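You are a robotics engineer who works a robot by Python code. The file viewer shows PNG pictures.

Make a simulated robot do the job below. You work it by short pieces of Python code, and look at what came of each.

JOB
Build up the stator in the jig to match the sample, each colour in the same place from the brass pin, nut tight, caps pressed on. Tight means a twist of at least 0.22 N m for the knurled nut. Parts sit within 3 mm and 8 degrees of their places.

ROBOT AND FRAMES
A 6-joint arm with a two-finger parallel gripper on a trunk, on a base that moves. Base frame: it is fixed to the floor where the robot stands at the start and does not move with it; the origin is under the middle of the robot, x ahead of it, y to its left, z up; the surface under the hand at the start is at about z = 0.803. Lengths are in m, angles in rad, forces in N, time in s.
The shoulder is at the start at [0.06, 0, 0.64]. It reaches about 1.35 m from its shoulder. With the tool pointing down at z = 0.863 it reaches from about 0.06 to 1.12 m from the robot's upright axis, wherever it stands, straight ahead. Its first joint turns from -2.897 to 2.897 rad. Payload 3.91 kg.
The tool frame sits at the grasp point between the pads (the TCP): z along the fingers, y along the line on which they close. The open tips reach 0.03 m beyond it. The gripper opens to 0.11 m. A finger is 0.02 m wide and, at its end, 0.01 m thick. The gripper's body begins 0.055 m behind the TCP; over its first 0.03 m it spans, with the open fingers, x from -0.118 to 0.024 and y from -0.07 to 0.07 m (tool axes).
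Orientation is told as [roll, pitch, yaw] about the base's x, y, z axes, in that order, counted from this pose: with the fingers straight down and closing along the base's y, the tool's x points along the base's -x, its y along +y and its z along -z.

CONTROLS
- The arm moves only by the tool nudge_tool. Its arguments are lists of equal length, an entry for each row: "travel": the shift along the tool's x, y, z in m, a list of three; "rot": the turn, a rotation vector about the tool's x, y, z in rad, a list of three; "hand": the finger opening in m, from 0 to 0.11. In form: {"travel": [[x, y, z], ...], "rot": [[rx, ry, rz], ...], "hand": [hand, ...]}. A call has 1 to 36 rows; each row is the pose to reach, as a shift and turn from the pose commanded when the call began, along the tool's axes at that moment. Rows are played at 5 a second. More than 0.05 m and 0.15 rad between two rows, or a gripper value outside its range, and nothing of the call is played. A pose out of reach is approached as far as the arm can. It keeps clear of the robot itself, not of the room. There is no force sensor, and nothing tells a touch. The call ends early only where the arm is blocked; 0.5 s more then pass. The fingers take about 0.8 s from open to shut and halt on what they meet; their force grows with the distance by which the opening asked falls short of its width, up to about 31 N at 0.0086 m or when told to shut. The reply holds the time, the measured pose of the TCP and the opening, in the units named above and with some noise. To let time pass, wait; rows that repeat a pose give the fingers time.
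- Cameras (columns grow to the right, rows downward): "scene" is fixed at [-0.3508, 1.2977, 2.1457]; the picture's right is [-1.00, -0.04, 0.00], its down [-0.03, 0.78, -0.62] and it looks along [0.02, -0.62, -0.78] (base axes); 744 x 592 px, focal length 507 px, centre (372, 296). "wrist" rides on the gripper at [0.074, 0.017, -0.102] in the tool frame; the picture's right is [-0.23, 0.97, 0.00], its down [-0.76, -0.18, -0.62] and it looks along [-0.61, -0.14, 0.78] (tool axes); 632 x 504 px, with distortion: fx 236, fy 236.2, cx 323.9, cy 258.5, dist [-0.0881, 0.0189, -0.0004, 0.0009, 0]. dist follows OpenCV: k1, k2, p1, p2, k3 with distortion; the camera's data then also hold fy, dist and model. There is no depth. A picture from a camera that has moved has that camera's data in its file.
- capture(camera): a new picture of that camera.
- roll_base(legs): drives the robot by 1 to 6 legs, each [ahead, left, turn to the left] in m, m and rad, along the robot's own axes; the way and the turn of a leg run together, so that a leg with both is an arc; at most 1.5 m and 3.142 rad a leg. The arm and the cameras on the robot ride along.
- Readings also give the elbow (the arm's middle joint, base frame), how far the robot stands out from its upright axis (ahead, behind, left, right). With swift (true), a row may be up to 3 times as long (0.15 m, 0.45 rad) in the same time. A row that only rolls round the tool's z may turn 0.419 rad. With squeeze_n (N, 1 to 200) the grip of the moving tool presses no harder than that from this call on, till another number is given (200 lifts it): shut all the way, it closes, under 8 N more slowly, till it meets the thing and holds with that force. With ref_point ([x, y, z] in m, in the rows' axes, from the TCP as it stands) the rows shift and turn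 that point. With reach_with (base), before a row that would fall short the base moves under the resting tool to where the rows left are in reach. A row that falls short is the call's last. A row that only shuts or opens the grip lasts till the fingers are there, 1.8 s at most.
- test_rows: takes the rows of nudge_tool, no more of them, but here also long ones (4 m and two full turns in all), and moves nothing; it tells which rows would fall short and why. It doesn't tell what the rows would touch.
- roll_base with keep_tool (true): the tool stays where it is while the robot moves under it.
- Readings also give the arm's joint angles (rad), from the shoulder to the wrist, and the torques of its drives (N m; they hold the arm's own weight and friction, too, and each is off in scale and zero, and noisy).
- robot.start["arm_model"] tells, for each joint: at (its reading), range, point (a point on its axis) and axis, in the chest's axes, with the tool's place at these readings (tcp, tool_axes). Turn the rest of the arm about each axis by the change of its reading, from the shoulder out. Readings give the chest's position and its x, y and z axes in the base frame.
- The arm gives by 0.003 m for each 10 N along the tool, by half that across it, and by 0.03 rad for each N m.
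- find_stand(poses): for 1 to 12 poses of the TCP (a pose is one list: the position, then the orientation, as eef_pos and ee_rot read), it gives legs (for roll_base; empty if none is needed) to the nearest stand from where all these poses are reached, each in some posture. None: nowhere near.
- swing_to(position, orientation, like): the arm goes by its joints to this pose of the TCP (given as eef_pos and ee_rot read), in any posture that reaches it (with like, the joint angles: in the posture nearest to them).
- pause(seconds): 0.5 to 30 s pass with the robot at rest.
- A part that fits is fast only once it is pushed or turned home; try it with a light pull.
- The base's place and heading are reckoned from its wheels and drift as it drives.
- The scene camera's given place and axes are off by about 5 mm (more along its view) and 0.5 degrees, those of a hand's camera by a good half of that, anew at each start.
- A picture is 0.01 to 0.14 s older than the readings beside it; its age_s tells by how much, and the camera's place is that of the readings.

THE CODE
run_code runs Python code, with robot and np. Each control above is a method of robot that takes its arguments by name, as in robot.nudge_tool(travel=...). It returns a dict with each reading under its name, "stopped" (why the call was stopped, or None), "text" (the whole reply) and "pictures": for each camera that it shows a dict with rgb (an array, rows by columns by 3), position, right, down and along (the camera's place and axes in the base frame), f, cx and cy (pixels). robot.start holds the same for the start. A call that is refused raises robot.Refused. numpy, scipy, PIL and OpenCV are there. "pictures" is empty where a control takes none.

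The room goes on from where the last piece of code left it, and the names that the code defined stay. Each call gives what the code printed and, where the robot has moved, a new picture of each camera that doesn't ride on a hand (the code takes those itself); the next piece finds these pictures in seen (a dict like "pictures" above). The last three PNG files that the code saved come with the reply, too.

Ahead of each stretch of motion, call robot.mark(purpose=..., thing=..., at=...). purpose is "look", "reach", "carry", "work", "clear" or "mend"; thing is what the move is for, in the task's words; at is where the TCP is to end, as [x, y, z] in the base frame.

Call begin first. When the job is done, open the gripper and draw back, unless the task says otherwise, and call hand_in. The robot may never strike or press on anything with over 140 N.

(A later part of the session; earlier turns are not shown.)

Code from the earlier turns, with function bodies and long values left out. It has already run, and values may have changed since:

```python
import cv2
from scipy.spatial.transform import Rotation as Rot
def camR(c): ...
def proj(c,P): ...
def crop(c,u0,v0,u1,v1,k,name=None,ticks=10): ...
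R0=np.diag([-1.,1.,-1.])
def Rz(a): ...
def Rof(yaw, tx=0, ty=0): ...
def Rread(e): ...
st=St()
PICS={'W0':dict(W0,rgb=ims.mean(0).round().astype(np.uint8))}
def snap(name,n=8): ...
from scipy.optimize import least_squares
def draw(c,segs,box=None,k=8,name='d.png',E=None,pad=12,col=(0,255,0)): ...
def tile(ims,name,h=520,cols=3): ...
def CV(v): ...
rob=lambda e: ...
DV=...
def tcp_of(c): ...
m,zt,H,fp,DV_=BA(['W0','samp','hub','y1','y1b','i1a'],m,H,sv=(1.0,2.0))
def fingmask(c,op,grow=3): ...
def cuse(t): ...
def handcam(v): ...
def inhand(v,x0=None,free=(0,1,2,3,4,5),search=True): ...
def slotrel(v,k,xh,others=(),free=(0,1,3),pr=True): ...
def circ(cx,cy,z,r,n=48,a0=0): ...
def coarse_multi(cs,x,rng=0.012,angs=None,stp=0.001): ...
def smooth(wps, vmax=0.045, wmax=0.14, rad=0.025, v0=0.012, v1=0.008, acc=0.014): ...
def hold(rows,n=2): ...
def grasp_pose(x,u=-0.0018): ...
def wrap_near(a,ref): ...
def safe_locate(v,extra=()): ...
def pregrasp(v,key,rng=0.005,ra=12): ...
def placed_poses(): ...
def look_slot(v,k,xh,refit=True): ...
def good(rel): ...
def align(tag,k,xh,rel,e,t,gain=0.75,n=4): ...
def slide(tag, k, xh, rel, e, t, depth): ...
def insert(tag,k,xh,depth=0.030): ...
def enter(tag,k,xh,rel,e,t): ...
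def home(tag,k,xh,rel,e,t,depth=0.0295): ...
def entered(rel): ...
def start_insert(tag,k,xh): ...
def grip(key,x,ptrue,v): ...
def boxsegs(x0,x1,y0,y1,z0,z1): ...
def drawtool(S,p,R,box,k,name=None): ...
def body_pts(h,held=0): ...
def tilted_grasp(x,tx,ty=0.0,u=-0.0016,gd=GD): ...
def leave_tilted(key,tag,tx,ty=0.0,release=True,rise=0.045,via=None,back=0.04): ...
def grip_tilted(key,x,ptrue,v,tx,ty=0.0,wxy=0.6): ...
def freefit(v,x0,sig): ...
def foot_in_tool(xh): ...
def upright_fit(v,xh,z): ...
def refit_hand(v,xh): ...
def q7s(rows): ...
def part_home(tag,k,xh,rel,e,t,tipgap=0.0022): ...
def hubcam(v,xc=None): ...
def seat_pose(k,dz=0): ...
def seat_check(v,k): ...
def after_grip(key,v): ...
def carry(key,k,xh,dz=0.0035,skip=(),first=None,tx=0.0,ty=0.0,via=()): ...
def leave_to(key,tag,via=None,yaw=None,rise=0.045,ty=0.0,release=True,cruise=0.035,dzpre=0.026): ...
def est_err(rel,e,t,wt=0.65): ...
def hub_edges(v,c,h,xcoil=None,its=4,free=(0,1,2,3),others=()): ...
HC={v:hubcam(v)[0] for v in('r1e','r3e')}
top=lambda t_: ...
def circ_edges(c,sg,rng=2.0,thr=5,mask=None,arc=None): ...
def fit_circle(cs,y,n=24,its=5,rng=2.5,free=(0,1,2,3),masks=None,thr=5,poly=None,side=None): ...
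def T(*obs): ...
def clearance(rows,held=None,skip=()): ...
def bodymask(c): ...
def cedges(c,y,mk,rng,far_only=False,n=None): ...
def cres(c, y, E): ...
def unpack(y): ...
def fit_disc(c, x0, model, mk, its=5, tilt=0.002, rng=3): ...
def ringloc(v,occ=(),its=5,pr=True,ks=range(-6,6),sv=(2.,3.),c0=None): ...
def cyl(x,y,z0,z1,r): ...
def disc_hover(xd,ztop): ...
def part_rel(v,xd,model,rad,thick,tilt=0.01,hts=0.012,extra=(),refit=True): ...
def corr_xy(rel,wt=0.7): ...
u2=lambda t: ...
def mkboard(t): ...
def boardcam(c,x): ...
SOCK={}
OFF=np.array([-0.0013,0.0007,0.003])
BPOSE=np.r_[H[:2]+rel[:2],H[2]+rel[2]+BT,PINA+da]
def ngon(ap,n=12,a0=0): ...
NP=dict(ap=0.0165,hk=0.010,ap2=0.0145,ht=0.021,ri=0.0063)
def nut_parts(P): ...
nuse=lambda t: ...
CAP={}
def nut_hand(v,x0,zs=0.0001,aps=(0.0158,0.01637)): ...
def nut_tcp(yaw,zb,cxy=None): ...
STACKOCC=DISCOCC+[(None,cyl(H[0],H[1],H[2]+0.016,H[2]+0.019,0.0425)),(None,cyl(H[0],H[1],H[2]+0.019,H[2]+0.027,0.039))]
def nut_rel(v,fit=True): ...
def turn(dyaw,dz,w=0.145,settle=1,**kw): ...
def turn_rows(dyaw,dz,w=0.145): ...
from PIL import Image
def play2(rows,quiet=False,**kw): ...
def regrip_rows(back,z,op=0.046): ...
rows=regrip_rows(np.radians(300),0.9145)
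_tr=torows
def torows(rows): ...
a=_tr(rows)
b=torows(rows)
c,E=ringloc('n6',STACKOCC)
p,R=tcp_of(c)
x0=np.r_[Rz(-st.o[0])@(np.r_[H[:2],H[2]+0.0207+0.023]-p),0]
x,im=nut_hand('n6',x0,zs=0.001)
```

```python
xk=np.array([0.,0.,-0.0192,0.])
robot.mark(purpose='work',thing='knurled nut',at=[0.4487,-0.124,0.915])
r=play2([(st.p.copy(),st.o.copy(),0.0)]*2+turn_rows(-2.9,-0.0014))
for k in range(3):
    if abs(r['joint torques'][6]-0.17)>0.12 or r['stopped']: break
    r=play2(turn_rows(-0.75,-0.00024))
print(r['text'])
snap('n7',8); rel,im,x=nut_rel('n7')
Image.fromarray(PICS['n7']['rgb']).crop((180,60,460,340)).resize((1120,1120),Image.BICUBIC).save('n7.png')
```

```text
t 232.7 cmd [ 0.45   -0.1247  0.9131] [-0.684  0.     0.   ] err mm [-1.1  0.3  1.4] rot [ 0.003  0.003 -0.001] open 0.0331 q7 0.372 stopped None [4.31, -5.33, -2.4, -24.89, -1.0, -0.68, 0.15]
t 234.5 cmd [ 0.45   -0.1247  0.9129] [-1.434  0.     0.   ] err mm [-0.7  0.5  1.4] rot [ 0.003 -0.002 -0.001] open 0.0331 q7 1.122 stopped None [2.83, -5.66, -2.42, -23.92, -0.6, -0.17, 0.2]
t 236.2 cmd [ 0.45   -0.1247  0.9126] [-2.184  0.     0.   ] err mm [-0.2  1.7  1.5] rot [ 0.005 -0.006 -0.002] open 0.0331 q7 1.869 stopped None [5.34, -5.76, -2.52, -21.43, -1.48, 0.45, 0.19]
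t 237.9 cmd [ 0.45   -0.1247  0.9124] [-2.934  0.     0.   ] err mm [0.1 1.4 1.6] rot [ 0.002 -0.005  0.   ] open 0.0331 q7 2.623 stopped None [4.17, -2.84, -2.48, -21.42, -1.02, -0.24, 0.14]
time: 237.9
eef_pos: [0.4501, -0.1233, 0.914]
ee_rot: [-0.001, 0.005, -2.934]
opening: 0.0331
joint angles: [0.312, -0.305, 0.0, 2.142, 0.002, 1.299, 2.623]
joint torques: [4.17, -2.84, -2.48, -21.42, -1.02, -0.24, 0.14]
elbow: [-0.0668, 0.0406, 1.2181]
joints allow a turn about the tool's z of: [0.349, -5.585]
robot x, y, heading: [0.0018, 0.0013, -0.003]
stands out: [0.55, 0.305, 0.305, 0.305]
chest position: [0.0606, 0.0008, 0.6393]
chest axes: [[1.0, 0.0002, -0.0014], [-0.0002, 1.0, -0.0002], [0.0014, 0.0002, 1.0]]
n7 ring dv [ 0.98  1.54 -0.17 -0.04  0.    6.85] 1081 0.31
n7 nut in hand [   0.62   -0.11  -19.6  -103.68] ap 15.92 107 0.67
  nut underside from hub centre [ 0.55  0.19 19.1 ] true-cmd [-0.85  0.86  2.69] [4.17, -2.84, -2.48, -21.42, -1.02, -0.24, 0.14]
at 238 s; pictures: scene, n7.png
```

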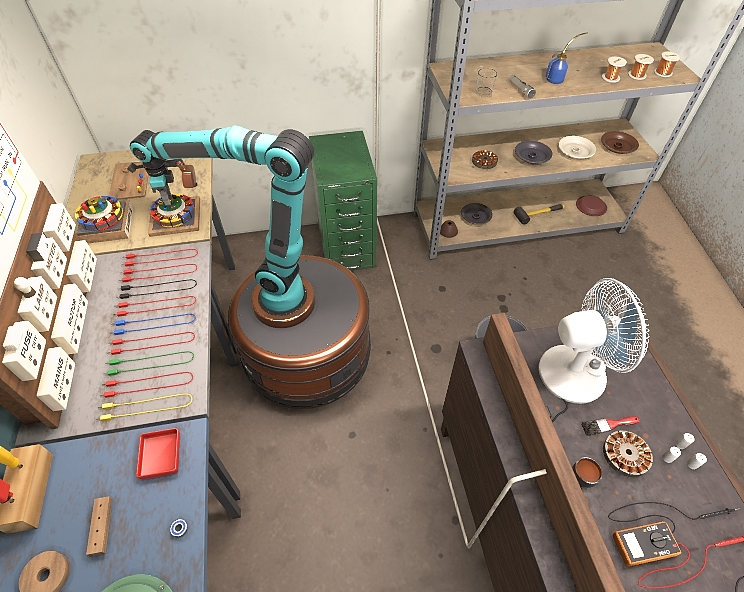

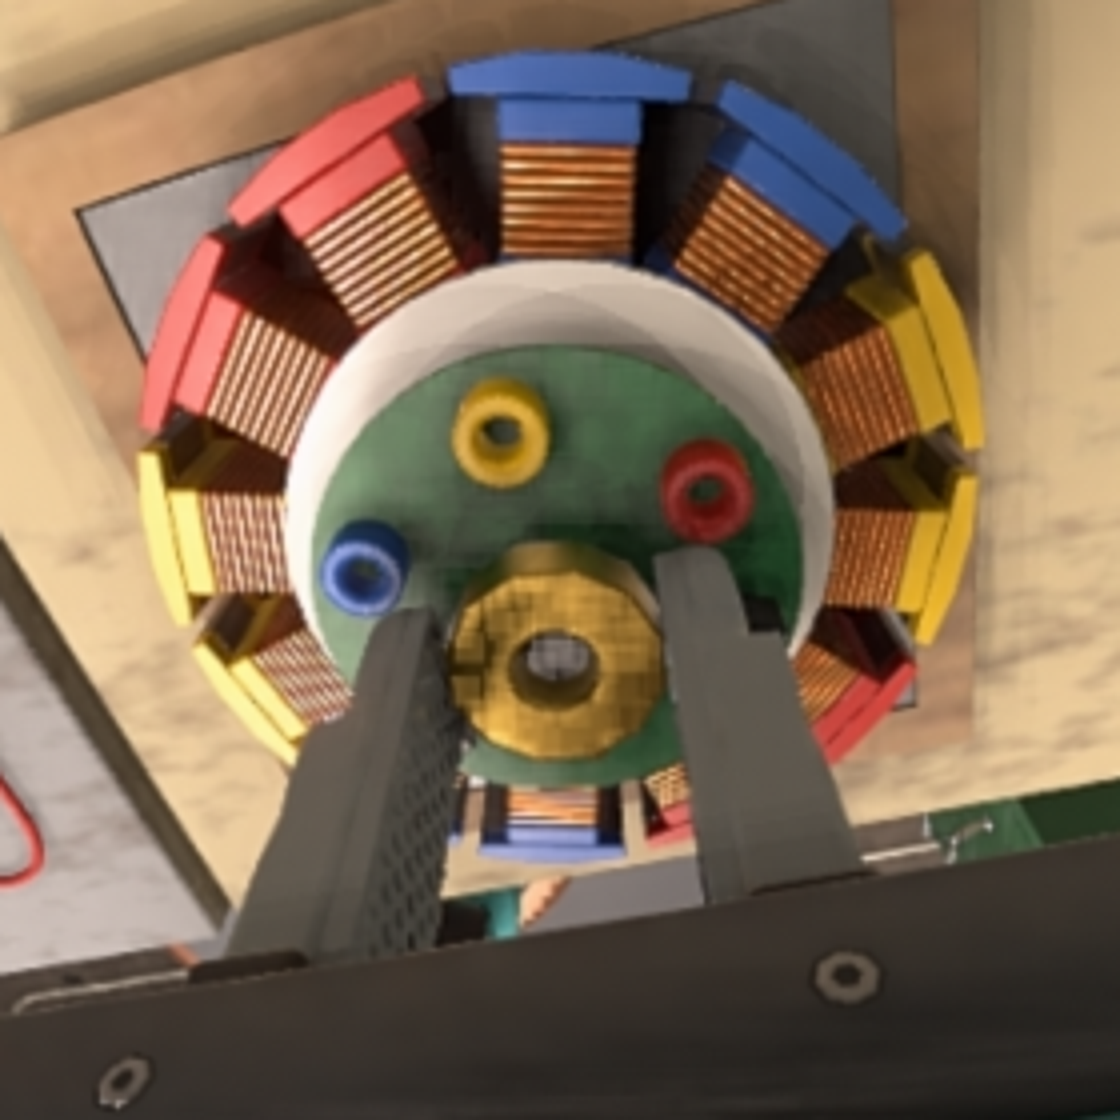

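```python
robot.mark(purpose='work',thing='knurled nut',at=[0.4487,-0.124,0.915])
rows=regrip_rows(np.radians(270),0.9130)
print(clearance(rows,skip=('stud',)))
rows=hold(rows,1); rows+=[(rows[-1][0].copy(),rows[-1][1].copy(),0.0)]*2
pc,o0=rows[-1][0],rows[-1][1]
rows+=[(pc+[0,0,-0.0004*i/4],o0-[0.125*i,0,0],0.0) for i in range(1,5)]
r=play2(rows)
for k in range(8):
    if abs(r['joint torques'][6]-0.17)>0.11 or r['stopped']: break
    r=play2(turn_rows(-0.40,-0.00012))
print(r['text'])
snap('n8',8); rel,im,x=nut_rel('n8')
Image.fromarray(PICS['n8']['rgb']).crop((180,60,460,340)).resize((1120,1120),Image.BICUBIC).save('n8.png')
```

```text
{'board': (0.0049, 0), 'pin': (0.004, 5)}
t 244.4 cmd [ 0.45   -0.1247  0.9126] [1.278 0.    0.   ] err mm [-0.4  1.8  1.2] rot [-0.003 -0.002  0.002] open 0.0331 q7 -1.59 stopped None [3.92, -5.95, -2.17, -20.74, -0.37, 0.7, 0.18]
t 245.5 cmd [ 0.45   -0.1247  0.9125] [0.878 0.    0.   ] err mm [-0.2  1.7  1.2] rot [-0.002 -0.004  0.002] open 0.0331 q7 -1.189 stopped None [2.95, -4.53, -2.31, -22.47, -0.19, -0.15, 0.18]
t 246.6 cmd [ 0.45   -0.1247  0.9124] [0.478 0.    0.   ] err mm [-0.   1.5  1.2] rot [-0.001  0.    -0.   ] open 0.0331 q7 -0.785 stopped None [2.51, -4.97, -2.22, -22.47, -0.22, -0.29, 0.2]
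t 247.7 cmd [ 0.45   -0.1247  0.9122] [0.078 0.    0.   ] err mm [-0.4  0.2  2.2] rot [-0.003  0.002  0.003] open 0.0331 q7 -0.391 stopped None [3.23, -4.52, -2.34, -22.44, -0.16, -0.27, 0.22]
t 249.4 cmd [ 0.45   -0.1247  0.9121] [-0.322  0.     0.   ] err mm [-0.4  0.   2.2] rot [-0.002  0.003  0.001] open 0.0331 q7 0.012 stopped None [2.64, -6.82, -2.38, -25.27, -0.42, -0.26, 0.13]
t 250.6 cmd [ 0.45   -0.1247  0.912 ] [-0.722  0.     0.   ] err mm [-0.5 -0.2  2.2] rot [-0.001  0.002 -0.003] open 0.0331 q7 0.414 stopped None [1.52, -7.93, -2.22, -25.51, 0.42, -0.1, 0.2]
t 251.7 cmd [ 0.45   -0.1247  0.9119] [-1.122  0.     0.   ] err mm [-0.9 -0.8  1.4] rot [0.002 0.003 0.002] open 0.0331 q7 0.808 stopped None [2.73, -5.95, -2.54, -24.74, -0.43, -0.31, 0.21]
t 252.8 cmd [ 0.45   -0.1247  0.9118] [-1.522  0.     0.   ] err mm [-1.1 -0.8  1.3] rot [0.004 0.002 0.002] open 0.0331 q7 1.206 stopped None [2.79, -5.89, -2.35, -24.65, -0.46, -0.44, 0.21]
t 254.3 cmd [ 0.45   -0.1247  0.9116] [-1.922  0.     0.   ] err mm [-1.4 -0.8  1.4] rot [ 0.005  0.    -0.   ] open 0.0331 q7 1.609 stopped None [2.98, -6.74, -2.25, -26.27, -0.44, -0.29, 0.22]
time: 254.3
eef_pos: [0.4486, -0.1255, 0.913]
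ee_rot: [-0.002, 0.005, -1.922]
opening: 0.0331
joint angles: [0.314, -0.304, 0.0, 2.143, 0.003, 1.302, 1.609]
joint torques: [2.98, -6.74, -2.25, -26.27, -0.44, -0.29, 0.22]
elbow: [-0.068, 0.0371, 1.2182]
joints allow a turn about the tool's z of: [1.396, -4.538]
robot x, y, heading: [0.0018, 0.0013, -0.003]
stands out: [0.514, 0.305, 0.305, 0.305]
chest position: [0.0608, 0.0006, 0.6393]
chest axes: [[1.0, 0.0, -0.0018], [0.0, 1.0, 0.0002], [0.0018, -0.0002, 1.0]]
n8 ring dv [-0.35  1.16  0.18 -0.77 -0.2   0.35] 1100 0.38
n8 nut in hand [  -1.09    0.14  -18.67 -103.29] ap 16.33 99 0.67
  nut underside from hub centre [-0.31 -0.8  17.99] true-cmd [-1.59 -0.19  2.32] [2.98, -6.74, -2.25, -26.27, -0.44, -0.29, 0.22]
at 254 s; pictures: scene, n8.png
```

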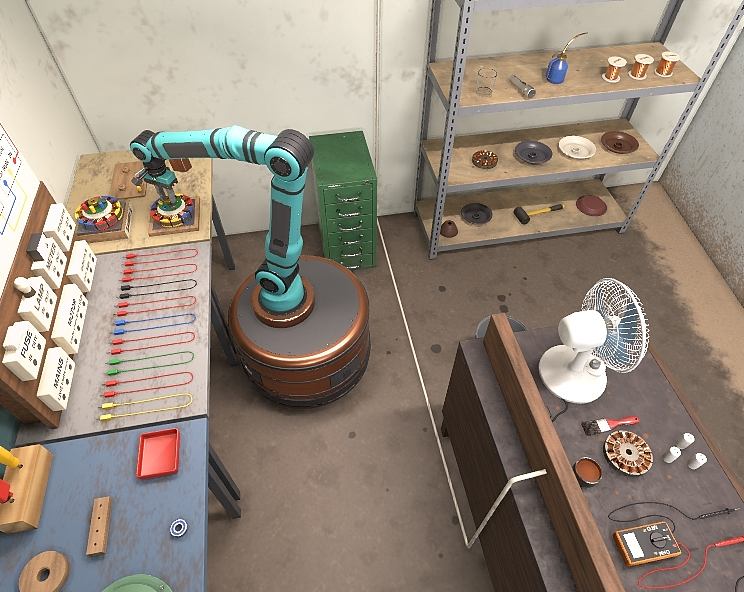

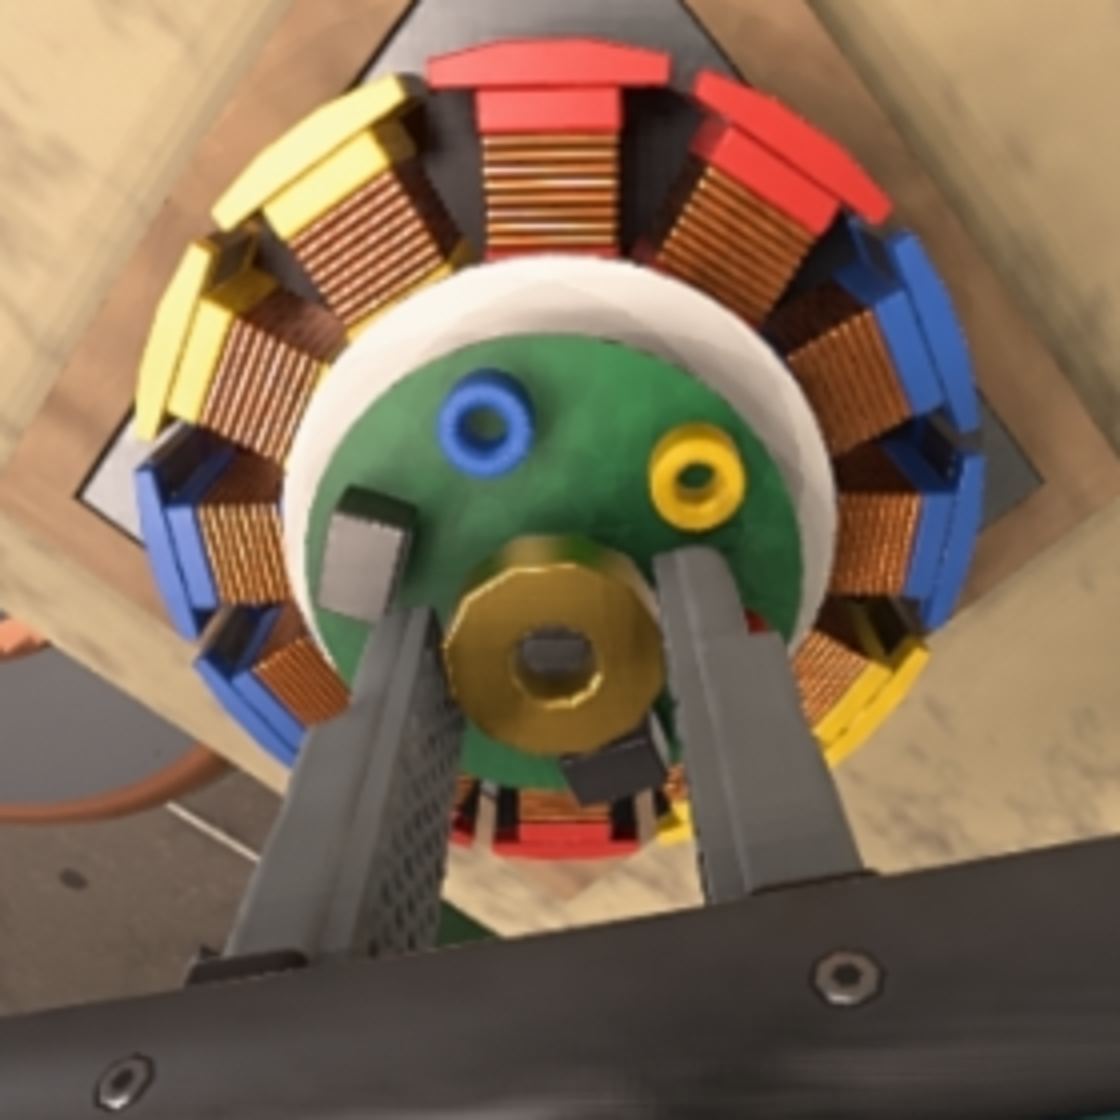

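```python
print([k for k in PICS if k.startswith('n')])
ims=[]
for v in ['n2','n3','n4','n5','n6','n7','n8']:
    if v in PICS:
        im=Image.fromarray(PICS[v]['rgb']).crop((285,188,355,258)).resize((490,490),Image.BICUBIC);ims.append(np.array(im))
while len(ims)<8: ims.append(ims[0]*0)
Image.fromarray(np.vstack([np.hstack(ims[:4]),np.hstack(ims[4:])])).save('nn.png')
print(NP, BPOSE)
for p,o,h,r in st.log[-22:]: print(p.round(4),o.round(2),r['time'],r['opening'],r['joint torques'],r['eef_pos'])
```

```text
['na', 'nb', 'nc', 'nd', 'ne0', 'ne1', 'ne2', 'nf', 'n5', 'n6', 'n7', 'n8']
{'ap': np.float64(0.01637462606848625), 'hk': 0.009, 'ap2': 0.0102, 'ht': 0.023, 'ri': 0.0063} [ 0.44830817 -0.12403908  0.87286533  3.36333176]
[ 0.4487 -0.1238  0.9333] [2.58 0.   0.  ] 208.8 0.0318 [2.9, -4.34, -2.34, -22.51, -0.23, -0.21, 0.14] [0.4461, -0.1239, 0.9354]
[ 0.4488 -0.1238  0.9248] [2.58 0.   0.  ] 210.0 0.0318 [2.92, -4.06, -2.24, -22.96, -0.03, -0.14, 0.11] [0.4481, -0.1245, 0.9273]
[ 0.4486 -0.1236  0.9208] [2.58 0.   0.  ] 210.9 0.0318 [2.0, -4.3, -2.27, -22.56, -0.02, -0.2, 0.15] [0.4481, -0.1229, 0.9219]
[ 0.4484 -0.1235  0.9168] [2.58 0.   0.  ] 212.0 0.0309 [2.66, -4.58, -2.59, -23.09, -0.27, -0.54, 0.14] [0.4463, -0.1237, 0.9184]
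[ 0.4484 -0.1236  0.9128] [2.58 0.   0.  ] 212.9 0.0309 [2.42, -0.87, -2.14, -18.54, -0.3, -0.06, 0.18] [0.4463, -0.1237, 0.9184]
[ 0.4512 -0.1239  0.914 ] [0.48 0.   0.  ] 216.5 0.0311 [2.08, -2.94, -2.28, -19.36, -0.08, -0.02, 0.18] [0.4493, -0.1241, 0.9185]
[ 0.45   -0.1261  0.9135] [-1.32  0.    0.  ] 219.6 0.0311 [2.62, -2.3, -1.99, -19.82, -0.32, -0.38, 0.16] [0.4496, -0.1256, 0.9182]
[ 0.4481 -0.1247  0.913 ] [-3.02  0.    0.  ] 222.6 0.0311 [1.13, -3.06, -2.29, -18.92, 0.52, -0.14, 0.18] [0.4464, -0.1251, 0.9165]
[ 0.45   -0.1247  0.9145] [2.22 0.   0.  ] 227.1 0.0459 [1.98, -4.12, -2.12, -22.46, -0.13, -0.12, 0.19] [0.45, -0.125, 0.9155]
[ 0.45   -0.1247  0.9131] [-0.68  0.    0.  ] 232.7 0.0331 [4.31, -5.33, -2.4, -24.89, -1.0, -0.68, 0.15] [0.4489, -0.1244, 0.9145]
[ 0.45   -0.1247  0.9129] [-1.43  0.    0.  ] 234.5 0.0331 [2.83, -5.66, -2.42, -23.92, -0.6, -0.17, 0.2] [0.4493, -0.1242, 0.9143]
[ 0.45   -0.1247  0.9126] [-2.18  0.    0.  ] 236.2 0.0331 [5.34, -5.76, -2.52, -21.43, -1.48, 0.45, 0.19] [0.4498, -0.123, 0.9141]
[ 0.45   -0.1247  0.9124] [-2.93  0.    0.  ] 237.9 0.0331 [4.17, -2.84, -2.48, -21.42, -1.02, -0.24, 0.14] [0.4501, -0.1233, 0.914]
[ 0.45   -0.1247  0.9126] [1.28 0.   0.  ] 244.4 0.0331 [3.92, -5.95, -2.17, -20.74, -0.37, 0.7, 0.18] [0.4496, -0.1229, 0.9138]
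[ 0.45   -0.1247  0.9125] [0.88 0.   0.  ] 245.5 0.0331 [2.95, -4.53, -2.31, -22.47, -0.19, -0.15, 0.18] [0.4498, -0.123, 0.9137]
[ 0.45   -0.1247  0.9124] [0.48 0.   0.  ] 246.6 0.0331 [2.51, -4.97, -2.22, -22.47, -0.22, -0.29, 0.2] [0.45, -0.1232, 0.9136]
[ 0.45   -0.1247  0.9122] [0.08 0.   0.  ] 247.7 0.0331 [3.23, -4.52, -2.34, -22.44, -0.16, -0.27, 0.22] [0.4496, -0.1245, 0.9144]
[ 0.45   -0.1247  0.9121] [-0.32  0.    0.  ] 249.4 0.0331 [2.64, -6.82, -2.38, -25.27, -0.42, -0.26, 0.13] [0.4496, -0.1247, 0.9143]
[ 0.45   -0.1247  0.912 ] [-0.72  0.    0.  ] 250.6 0.0331 [1.52, -7.93, -2.22, -25.51, 0.42, -0.1, 0.2] [0.4495, -0.1249, 0.9142]
[ 0.45   -0.1247  0.9119] [-1.12  0.    0.  ] 251.7 0.0331 [2.73, -5.95, -2.54, -24.74, -0.43, -0.31, 0.21] [0.4491, -0.1255, 0.9133]
[ 0.45   -0.1247  0.9118] [-1.52  0.    0.  ] 252.8 0.0331 [2.79, -5.89, -2.35, -24.65, -0.46, -0.44, 0.21] [0.4489, -0.1255, 0.9131]
[ 0.45   -0.1247  0.9116] [-1.92  0.    0.  ] 254.3 0.0331 [2.98, -6.74, -2.25, -26.27, -0.44, -0.29, 0.22] [0.4486, -0.1255, 0.913]
at 254 s; pictures: nn.png
```

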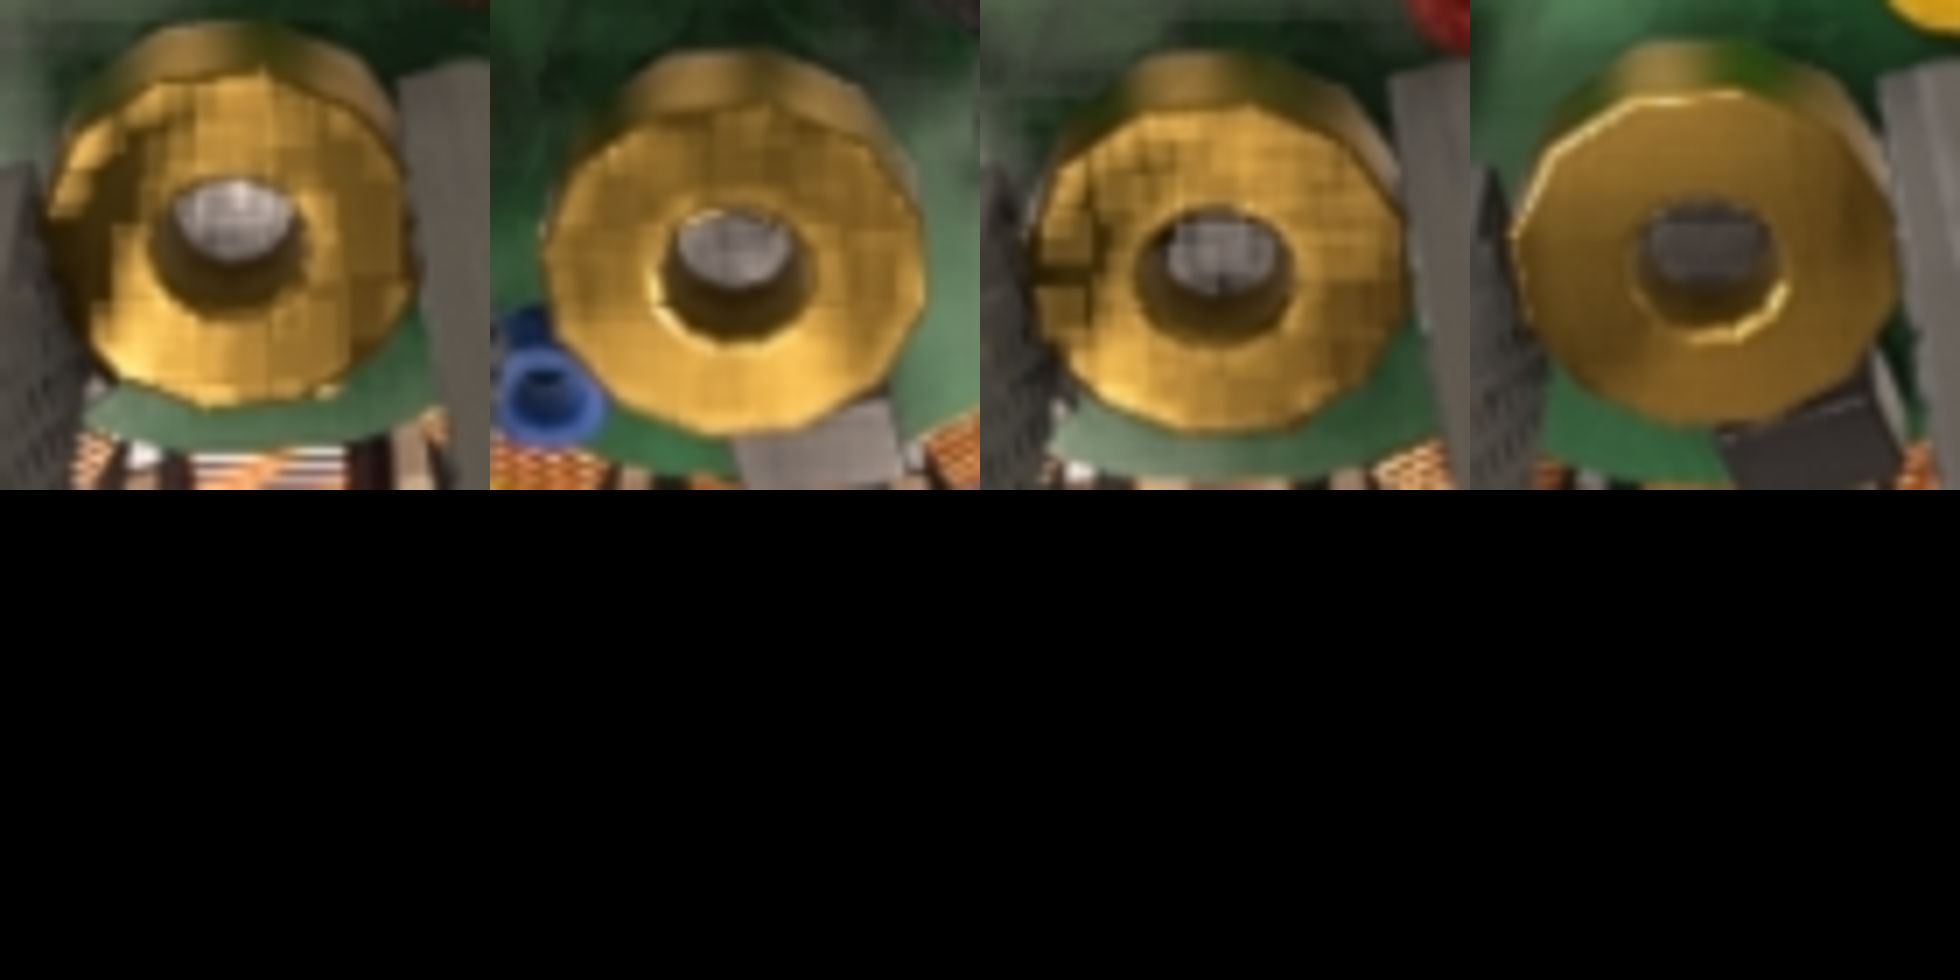

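```python
for k in range(3):
    if abs(r['joint torques'][6]-0.18)>0.11 or r['stopped']: break
    r=play2(turn_rows(-0.42,-0.00025))
print(r['text'])
snap('n9',8); rel,im,x=nut_rel('n9')
Image.fromarray(PICS['n9']['rgb']).crop((180,60,460,340)).resize((1120,1120),Image.BICUBIC).save('n9.png')
```

```text
t 255.5 cmd [ 0.45   -0.1247  0.9114] [-2.342  0.     0.   ] err mm [-1.4 -0.6  1.6] rot [-0.     0.004 -0.   ] open 0.0331 q7 2.03 stopped None [1.84, -5.45, -2.22, -27.69, -0.01, -1.0, 0.19]
t 256.6 cmd [ 0.45   -0.1247  0.9111] [-2.762  0.     0.   ] err mm [-0.5 -0.3  1.2] rot [-0.003  0.001  0.004] open 0.0331 q7 2.449 stopped None [2.19, -6.31, -2.12, -27.01, -0.07, -1.11, 0.2]
t 257.7 cmd [ 0.45   -0.1247  0.9109] [-3.182  0.     0.   ] err mm [0.1 0.7 3.8] rot [-0.002  0.001 -0.001] open 0.0335 q7 2.875 stopped None [1.34, -5.94, -2.39, -22.94, 0.25, 0.29, 0.27]
time: 257.7
eef_pos: [0.4501, -0.124, 0.9147]
ee_rot: [0.002, -0.001, 3.101]
opening: 0.0335
joint angles: [0.307, -0.304, 0.0, 2.14, -0.003, 1.304, 2.875]
joint torques: [1.34, -5.94, -2.39, -22.94, 0.25, 0.29, 0.27]
elbow: [-0.067, 0.0421, 1.2201]
joints allow a turn about the tool's z of: [0.0, -5.76]
robot x, y, heading: [0.0019, 0.0012, -0.003]
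stands out: [0.55, 0.305, 0.305, 0.305]
chest position: [0.0608, 0.0004, 0.6393]
chest axes: [[1.0, -0.0001, -0.0017], [0.0001, 1.0, 0.0004], [0.0017, -0.0004, 1.0]]
n9 ring dv [-0.41  0.91  0.25  0.13  0.68  4.98] 1080 0.34
n9 nut in hand [ 6.400e-01  3.000e-02 -2.018e+01  8.941e+01] ap 15.81 110 0.7
  nut underside from hub centre [ 0.73 -0.06 18.98] true-cmd [-0.43  0.72  4.06] [1.34, -5.94, -2.39, -22.94, 0.25, 0.29, 0.27]
at 258 s; pictures: scene, n9.png
```

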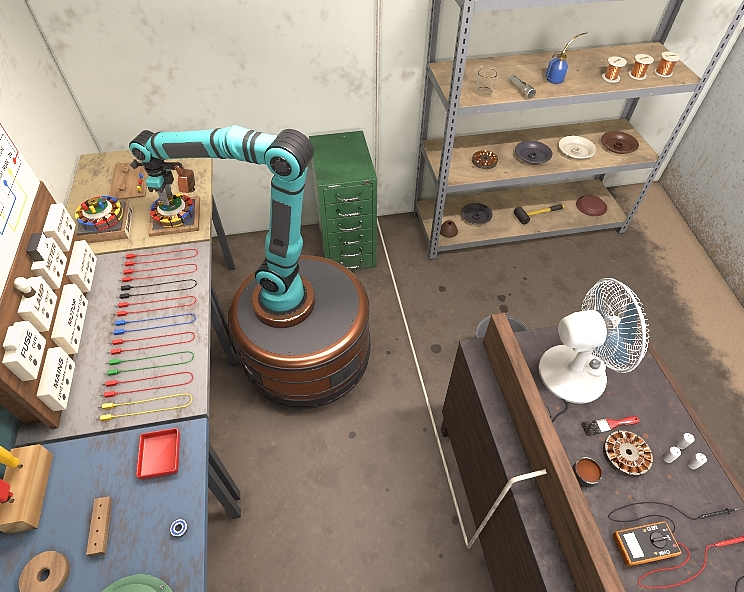

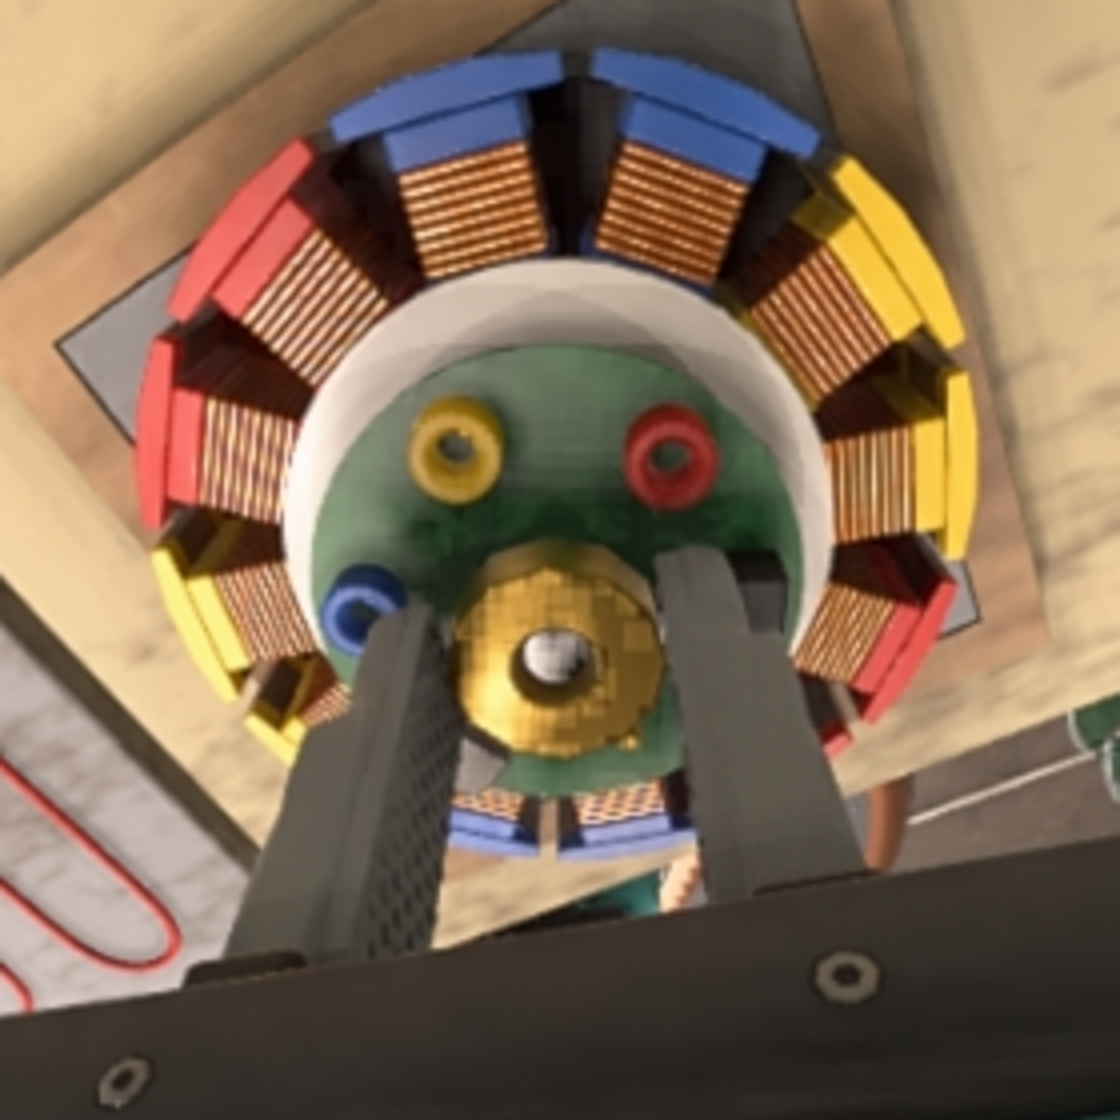

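```python
robot.mark(purpose='work',thing='knurled nut',at=[0.4487,-0.124,0.9148])
yaw1=-3.182+0.089+7*np.pi/6
rows=regrip_rows(yaw1-st.o[0],0.9128)
print(clearance(rows,skip=('stud',)))
rows=hold(rows,1); rows+=[(rows[-1][0].copy(),rows[-1][1].copy(),0.0)]*2
r=play2(rows,squeeze_n=200)
snap('n10',8); rel,im,x=nut_rel('n10')
r=play2(turn_rows(-0.2,-0.0001,w=0.1))
snap('n11',8); rel,im,x=nut_rel('n11')
ims=[np.array(Image.fromarray(PICS[v]['rgb']).crop((270,175,370,275)).resize((600,600),Image.BICUBIC)) for v in ['n9','n10','n11']]
Image.fromarray(np.hstack(ims)).save('nn.png')
```

```text
{'board': (0.0034, 0), 'pin': (0.0038, 9)}
t 263.0 cmd [ 0.45   -0.1247  0.9128] [0.572 0.    0.   ] err mm [-0.7  0.9  3.7] rot [-0.001  0.002  0.001] open 0.0317 q7 -0.883 stopped None [3.88, -2.19, -2.35, -20.37, -0.93, -0.34, 0.07]
n10 ring dv [-0.99  0.39  0.34 -1.02  0.27  0.35] 1080 0.31
n10 nut in hand [ -1.67   0.49 -19.89  14.46] ap 16.13 96 0.55
  nut underside from hub centre [-0.05 -0.29 21.83] true-cmd [-1.3   0.52  5.  ] [3.88, -2.19, -2.35, -20.37, -0.93, -0.34, 0.07]
t 263.9 cmd [ 0.45   -0.1247  0.9127] [0.372 0.    0.   ] err mm [-0.6  1.   3.5] rot [0.002 0.001 0.02 ] open 0.0311 q7 -0.702 stopped None [3.31, -1.72, -2.16, -20.21, 0.19, -1.2, 0.62]
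n11 ring dv [-0.04 -0.42  0.03 -1.71  0.89  1.89] 1092 0.32
n11 nut in hand [ -1.78   0.43 -19.68  97.27] ap 16.16 92 0.67
  nut underside from hub centre [-0.04 -0.09 21.55] true-cmd [-1.33  0.63  4.81] [3.31, -1.72, -2.16, -20.21, 0.19, -1.2, 0.62]
at 264 s; pictures: scene, nn.png
```

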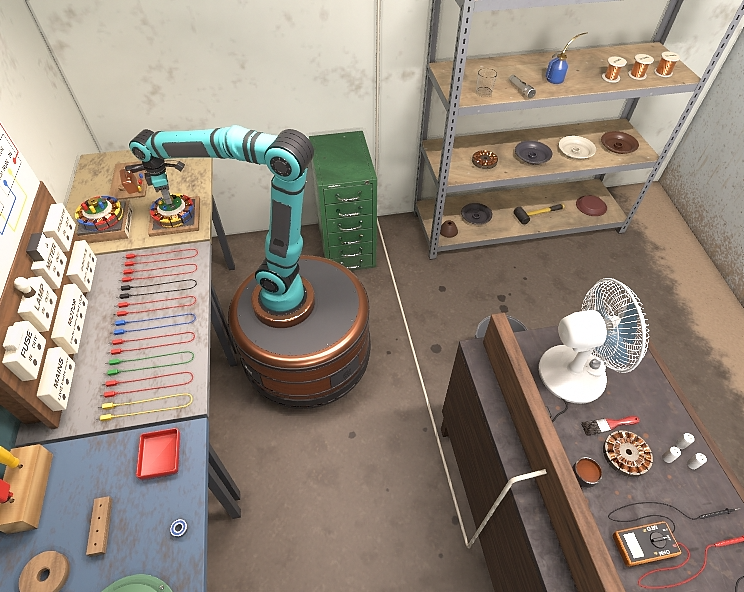

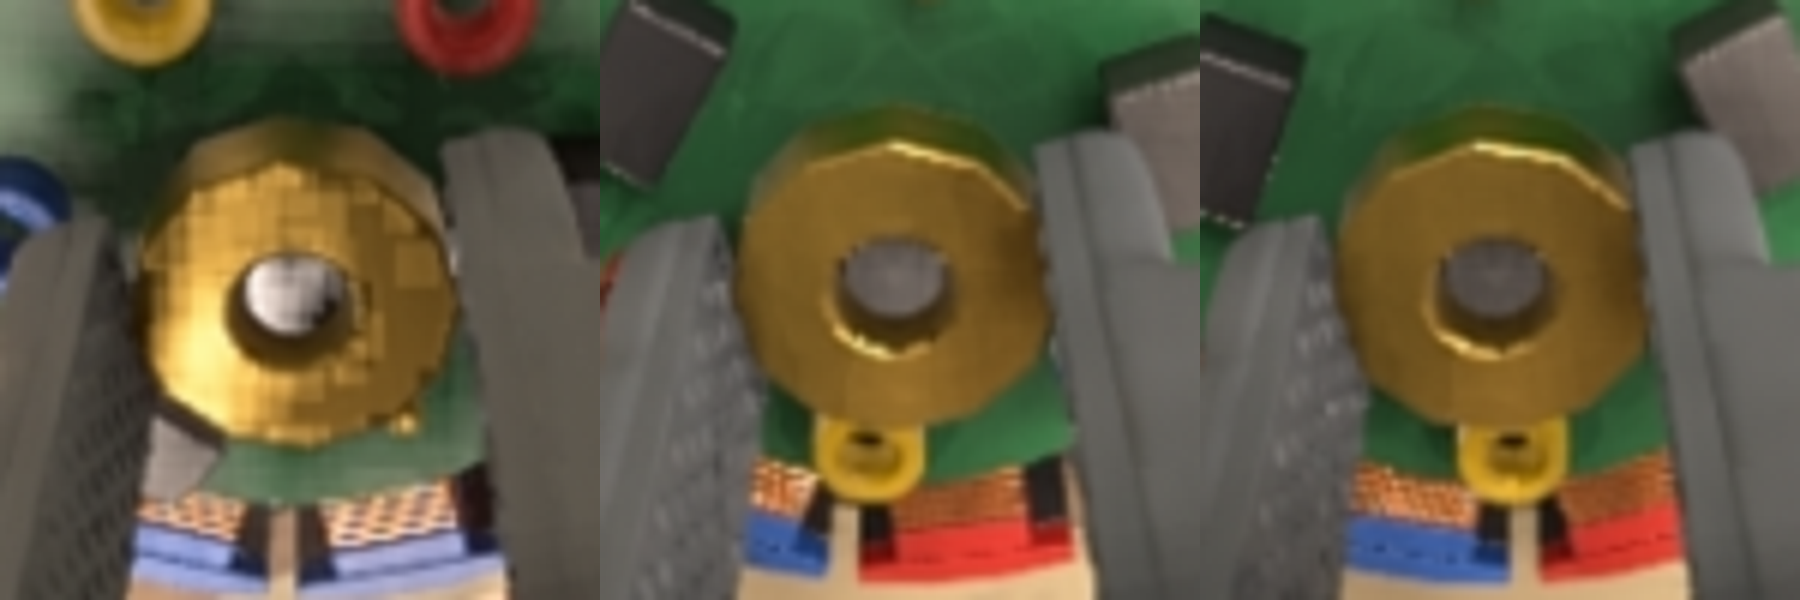

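```python
views=['n5','n6','n7','n8','n9']
def fit_sock(k,views,y0=None,pr=True):
    y=np.r_[BPOSE[:3]+Rz(BPOSE[3])@SOCK[k][:3],SOCK[k][3:]] if y0 is None else y0.copy()
    for it in range(5):
        D=[]
        for v in views:
            c=HC[v];mk=bodymask(c)
            cv2.fillConvexPoly(mk,cv2.convexHull(proj(c,cyl(H[0],H[1],0.885,0.8975,0.0178)).round().astype(np.int32)),0)
            Ei=cedges(c,np.r_[y[:3],y[4]],mk,1.5 if it<2 else 1.0)[0];Eo=cedges(c,y[:4],mk,1.5 if it<2 else 1.0,far_only=True)[0]
            D.append((c,Ei,Eo))
        def f(d):
            z=y+d*1e-3;return np.concatenate([np.r_[rob(cres(c,np.r_[z[:3],z[4]],Ei)/0.3),rob(cres(c,z[:4],Eo)/0.3)] for c,Ei,Eo in D]+[d/3])
        s=least_squares(f,np.zeros(5));y=y+s.x*1e-3
    rel=y[:3]-H[:3]
    if pr: print(k,y.round(5),'rel',(rel*1e3).round(2),'r',round(np.hypot(*rel[:2])*1e3,2),'ang',round(np.degrees(np.arctan2(rel[1],rel[0])),1),[(len(a),len(b)) for c,a,b in D])
    return y,[draw(c,np.concatenate([circ(*y[:4]),circ(*y[:3],y[4])]),k=8,name=None,pad=8) for c,a,b in D]
SW={};ims=[]
for k in 'RYB':
    SW[k],i=fit_sock(k,views);ims+=i
tile(ims,'s.png',h=330,cols=5)
crop(PICS['samp'],300,95,410,215,9,'samp.png');
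```

```text
R [ 0.46978 -0.14711  0.88087  0.00683  0.00331] rel [ 21.06 -23.09  27.11] r 31.25 ang -47.6 [(29, 40), (26, 39), (26, 22), (0, 0), (22, 42)]
Y [ 0.47897 -0.11644  0.8814   0.00676  0.00335] rel [30.25  7.58 27.63] r 31.19 ang 14.1 [(34, 39), (14, 14), (28, 42), (38, 39), (9, 17)]
B [ 0.45697 -0.09316  0.88027  0.00644  0.00413] rel [ 8.26 30.86 26.5 ] r 31.94 ang 75.0 [(36, 19), (16, 14), (34, 22), (43, 42), (9, 4)]
at 264 s; pictures: s.png, samp.png
```

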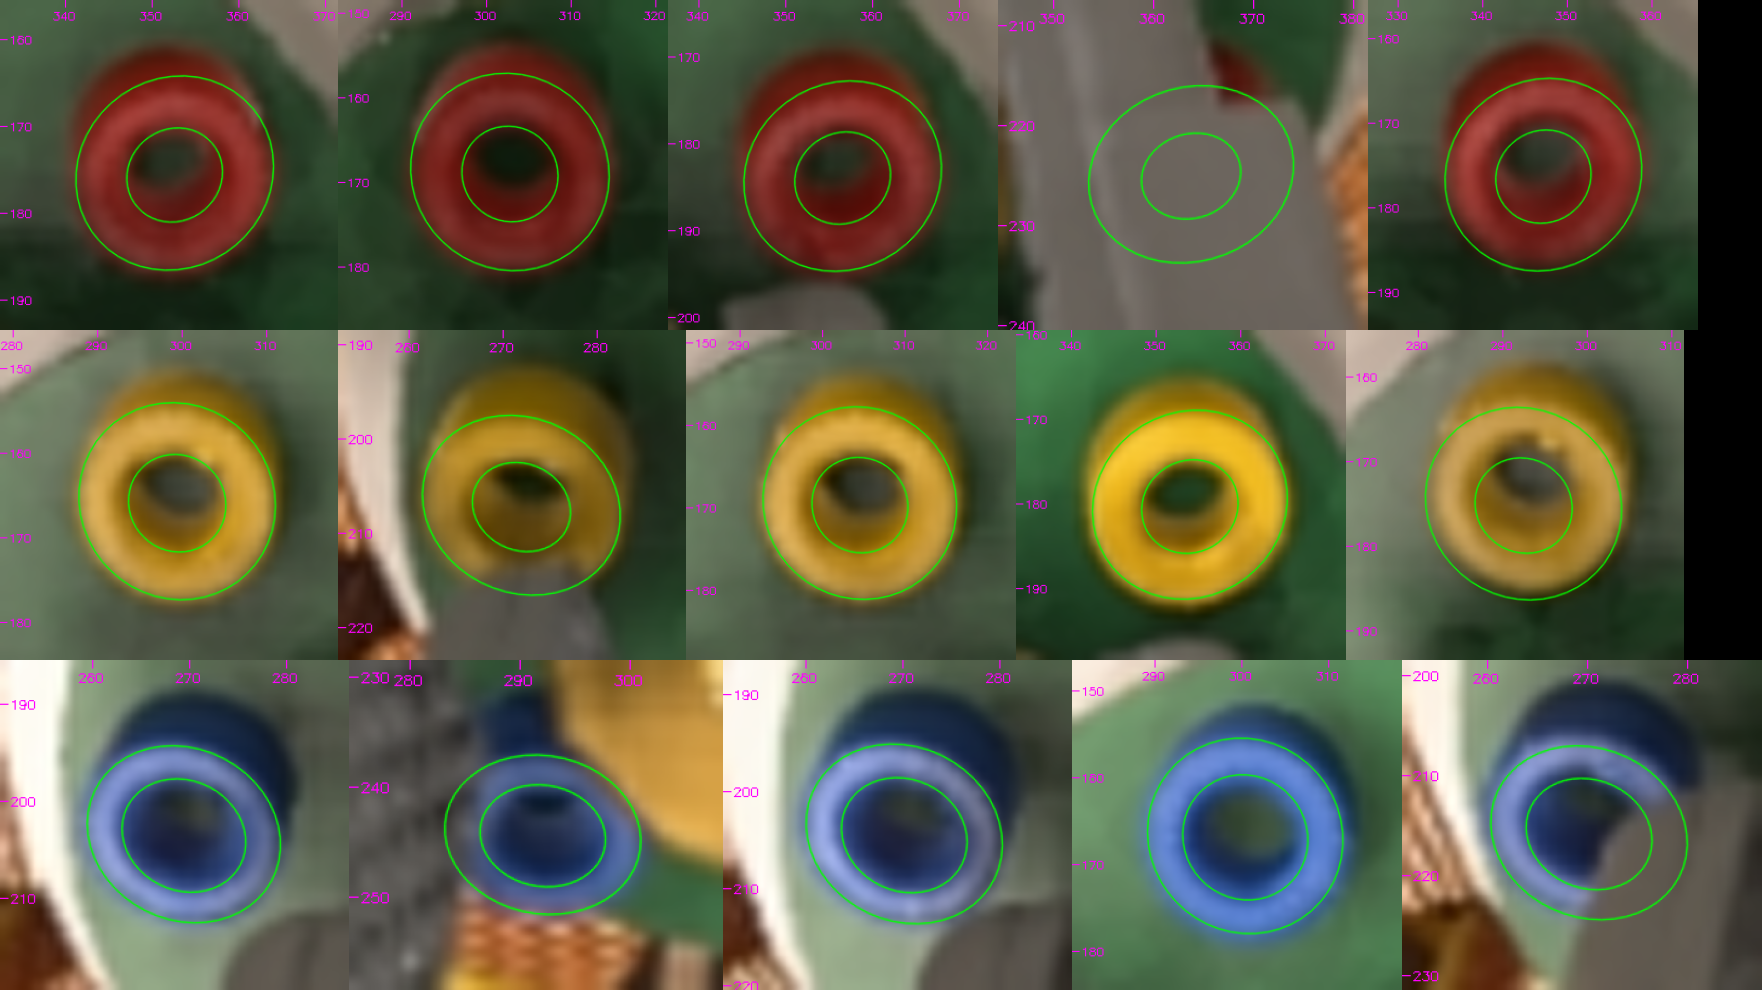

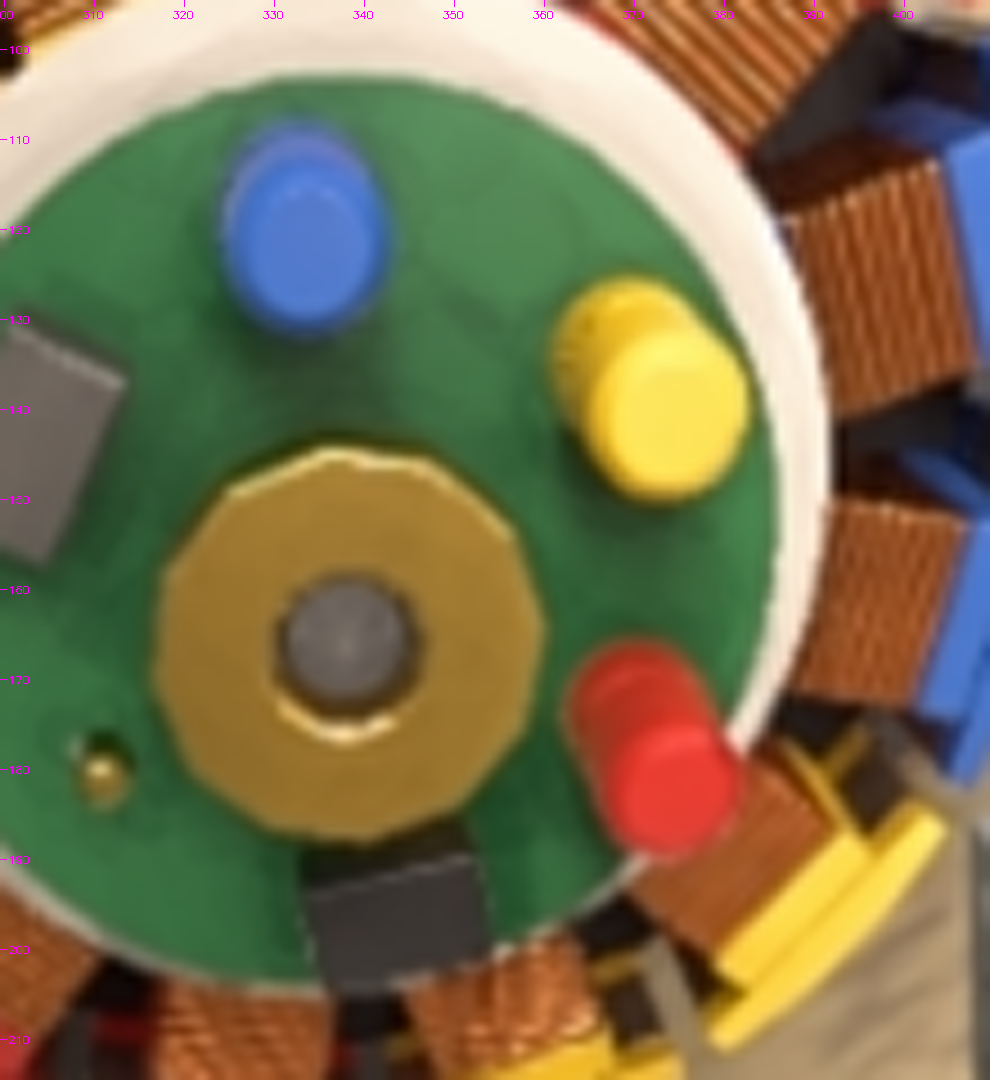

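```python
L=[]
for v in PICS:
    try:
        c=HC[v] if v in HC else CV(v)
        for k in 'Y':
            P=np.r_[CAP[k][:2],0.826];q=(P-c['position'])@camR(c).T
            if q[2]<0.03 or np.hypot(q[0],q[1])/q[2]>1.3: continue
            u=proj(c,P)
            if 15<u[0]<617 and 15<u[1]<490 and bodymask(c)[int(u[1]),int(u[0])]:
                d=P-c['position'];L.append((round(np.linalg.norm(d),3),v,u.round(0),round(np.degrees(np.arccos(-d[2]/np.linalg.norm(d)))),round(np.degrees(np.arctan2(d[1],d[0]))),v in DV))
    except Exception as e: print(v,e)
L.sort(key=lambda a:a[0])
for l in L[:24]: print(l)
ims=[]
for l in L[:9]:
    v=l[1];c=CV(v);uv=proj(c,np.array([np.r_[CAP[k][:2],z] for k in 'RYB' for z in(0.809,0.834)]))
    b=[max(0,int(uv[:,0].min())-22),max(0,int(uv[:,1].min())-22),min(632,int(uv[:,0].max())+22),min(504,int(uv[:,1].max())+22)]
    cu,cv=(b[0]+b[2])//2,(b[1]+b[3])//2;h=max(b[2]-b[0],b[3]-b[1])//2
    im=crop(c,max(0,cu-h),max(0,cv-h),min(632,cu+h),min(504,cv+h),5);cv2.putText(im,v,(30,50),0,1,(0,255,0),2);ims.append(im)
tile(ims,'c.png',h=560,cols=3)
```

```text
(np.float64(0.137), 'db', array([352.,  70.]), 6, 99, False)
(np.float64(0.166), 'da', array([342.,  72.]), 4, 102, True)
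(np.float64(0.268), 'y4e', array([541., 228.]), 53, -43, True)
(np.float64(0.275), 'y4d', array([530., 221.]), 51, -43, True)
(np.float64(0.283), 'y4c', array([528., 213.]), 50, -42, True)
(np.float64(0.29), 'r1e', array([130., 276.]), 56, -37, True)
(np.float64(0.298), 'r1d', array([139., 269.]), 54, -36, True)
(np.float64(0.303), 'n8', array([553., 205.]), 51, -55, False)
(np.float64(0.304), 'r1c', array([143., 264.]), 53, -36, True)
(np.float64(0.332), 'n10', array([166., 283.]), 54, -24, False)
(np.float64(0.336), 'nf', array([179., 289.]), 54, -26, False)
(np.float64(0.339), 'n11', array([193., 300.]), 55, -26, False)
(np.float64(0.353), 'samp', array([163., 163.]), 36, -92, True)
(np.float64(0.455), 'W0', array([299., 176.]), 20, -28, True)
at 264 s; pictures: c.png
```

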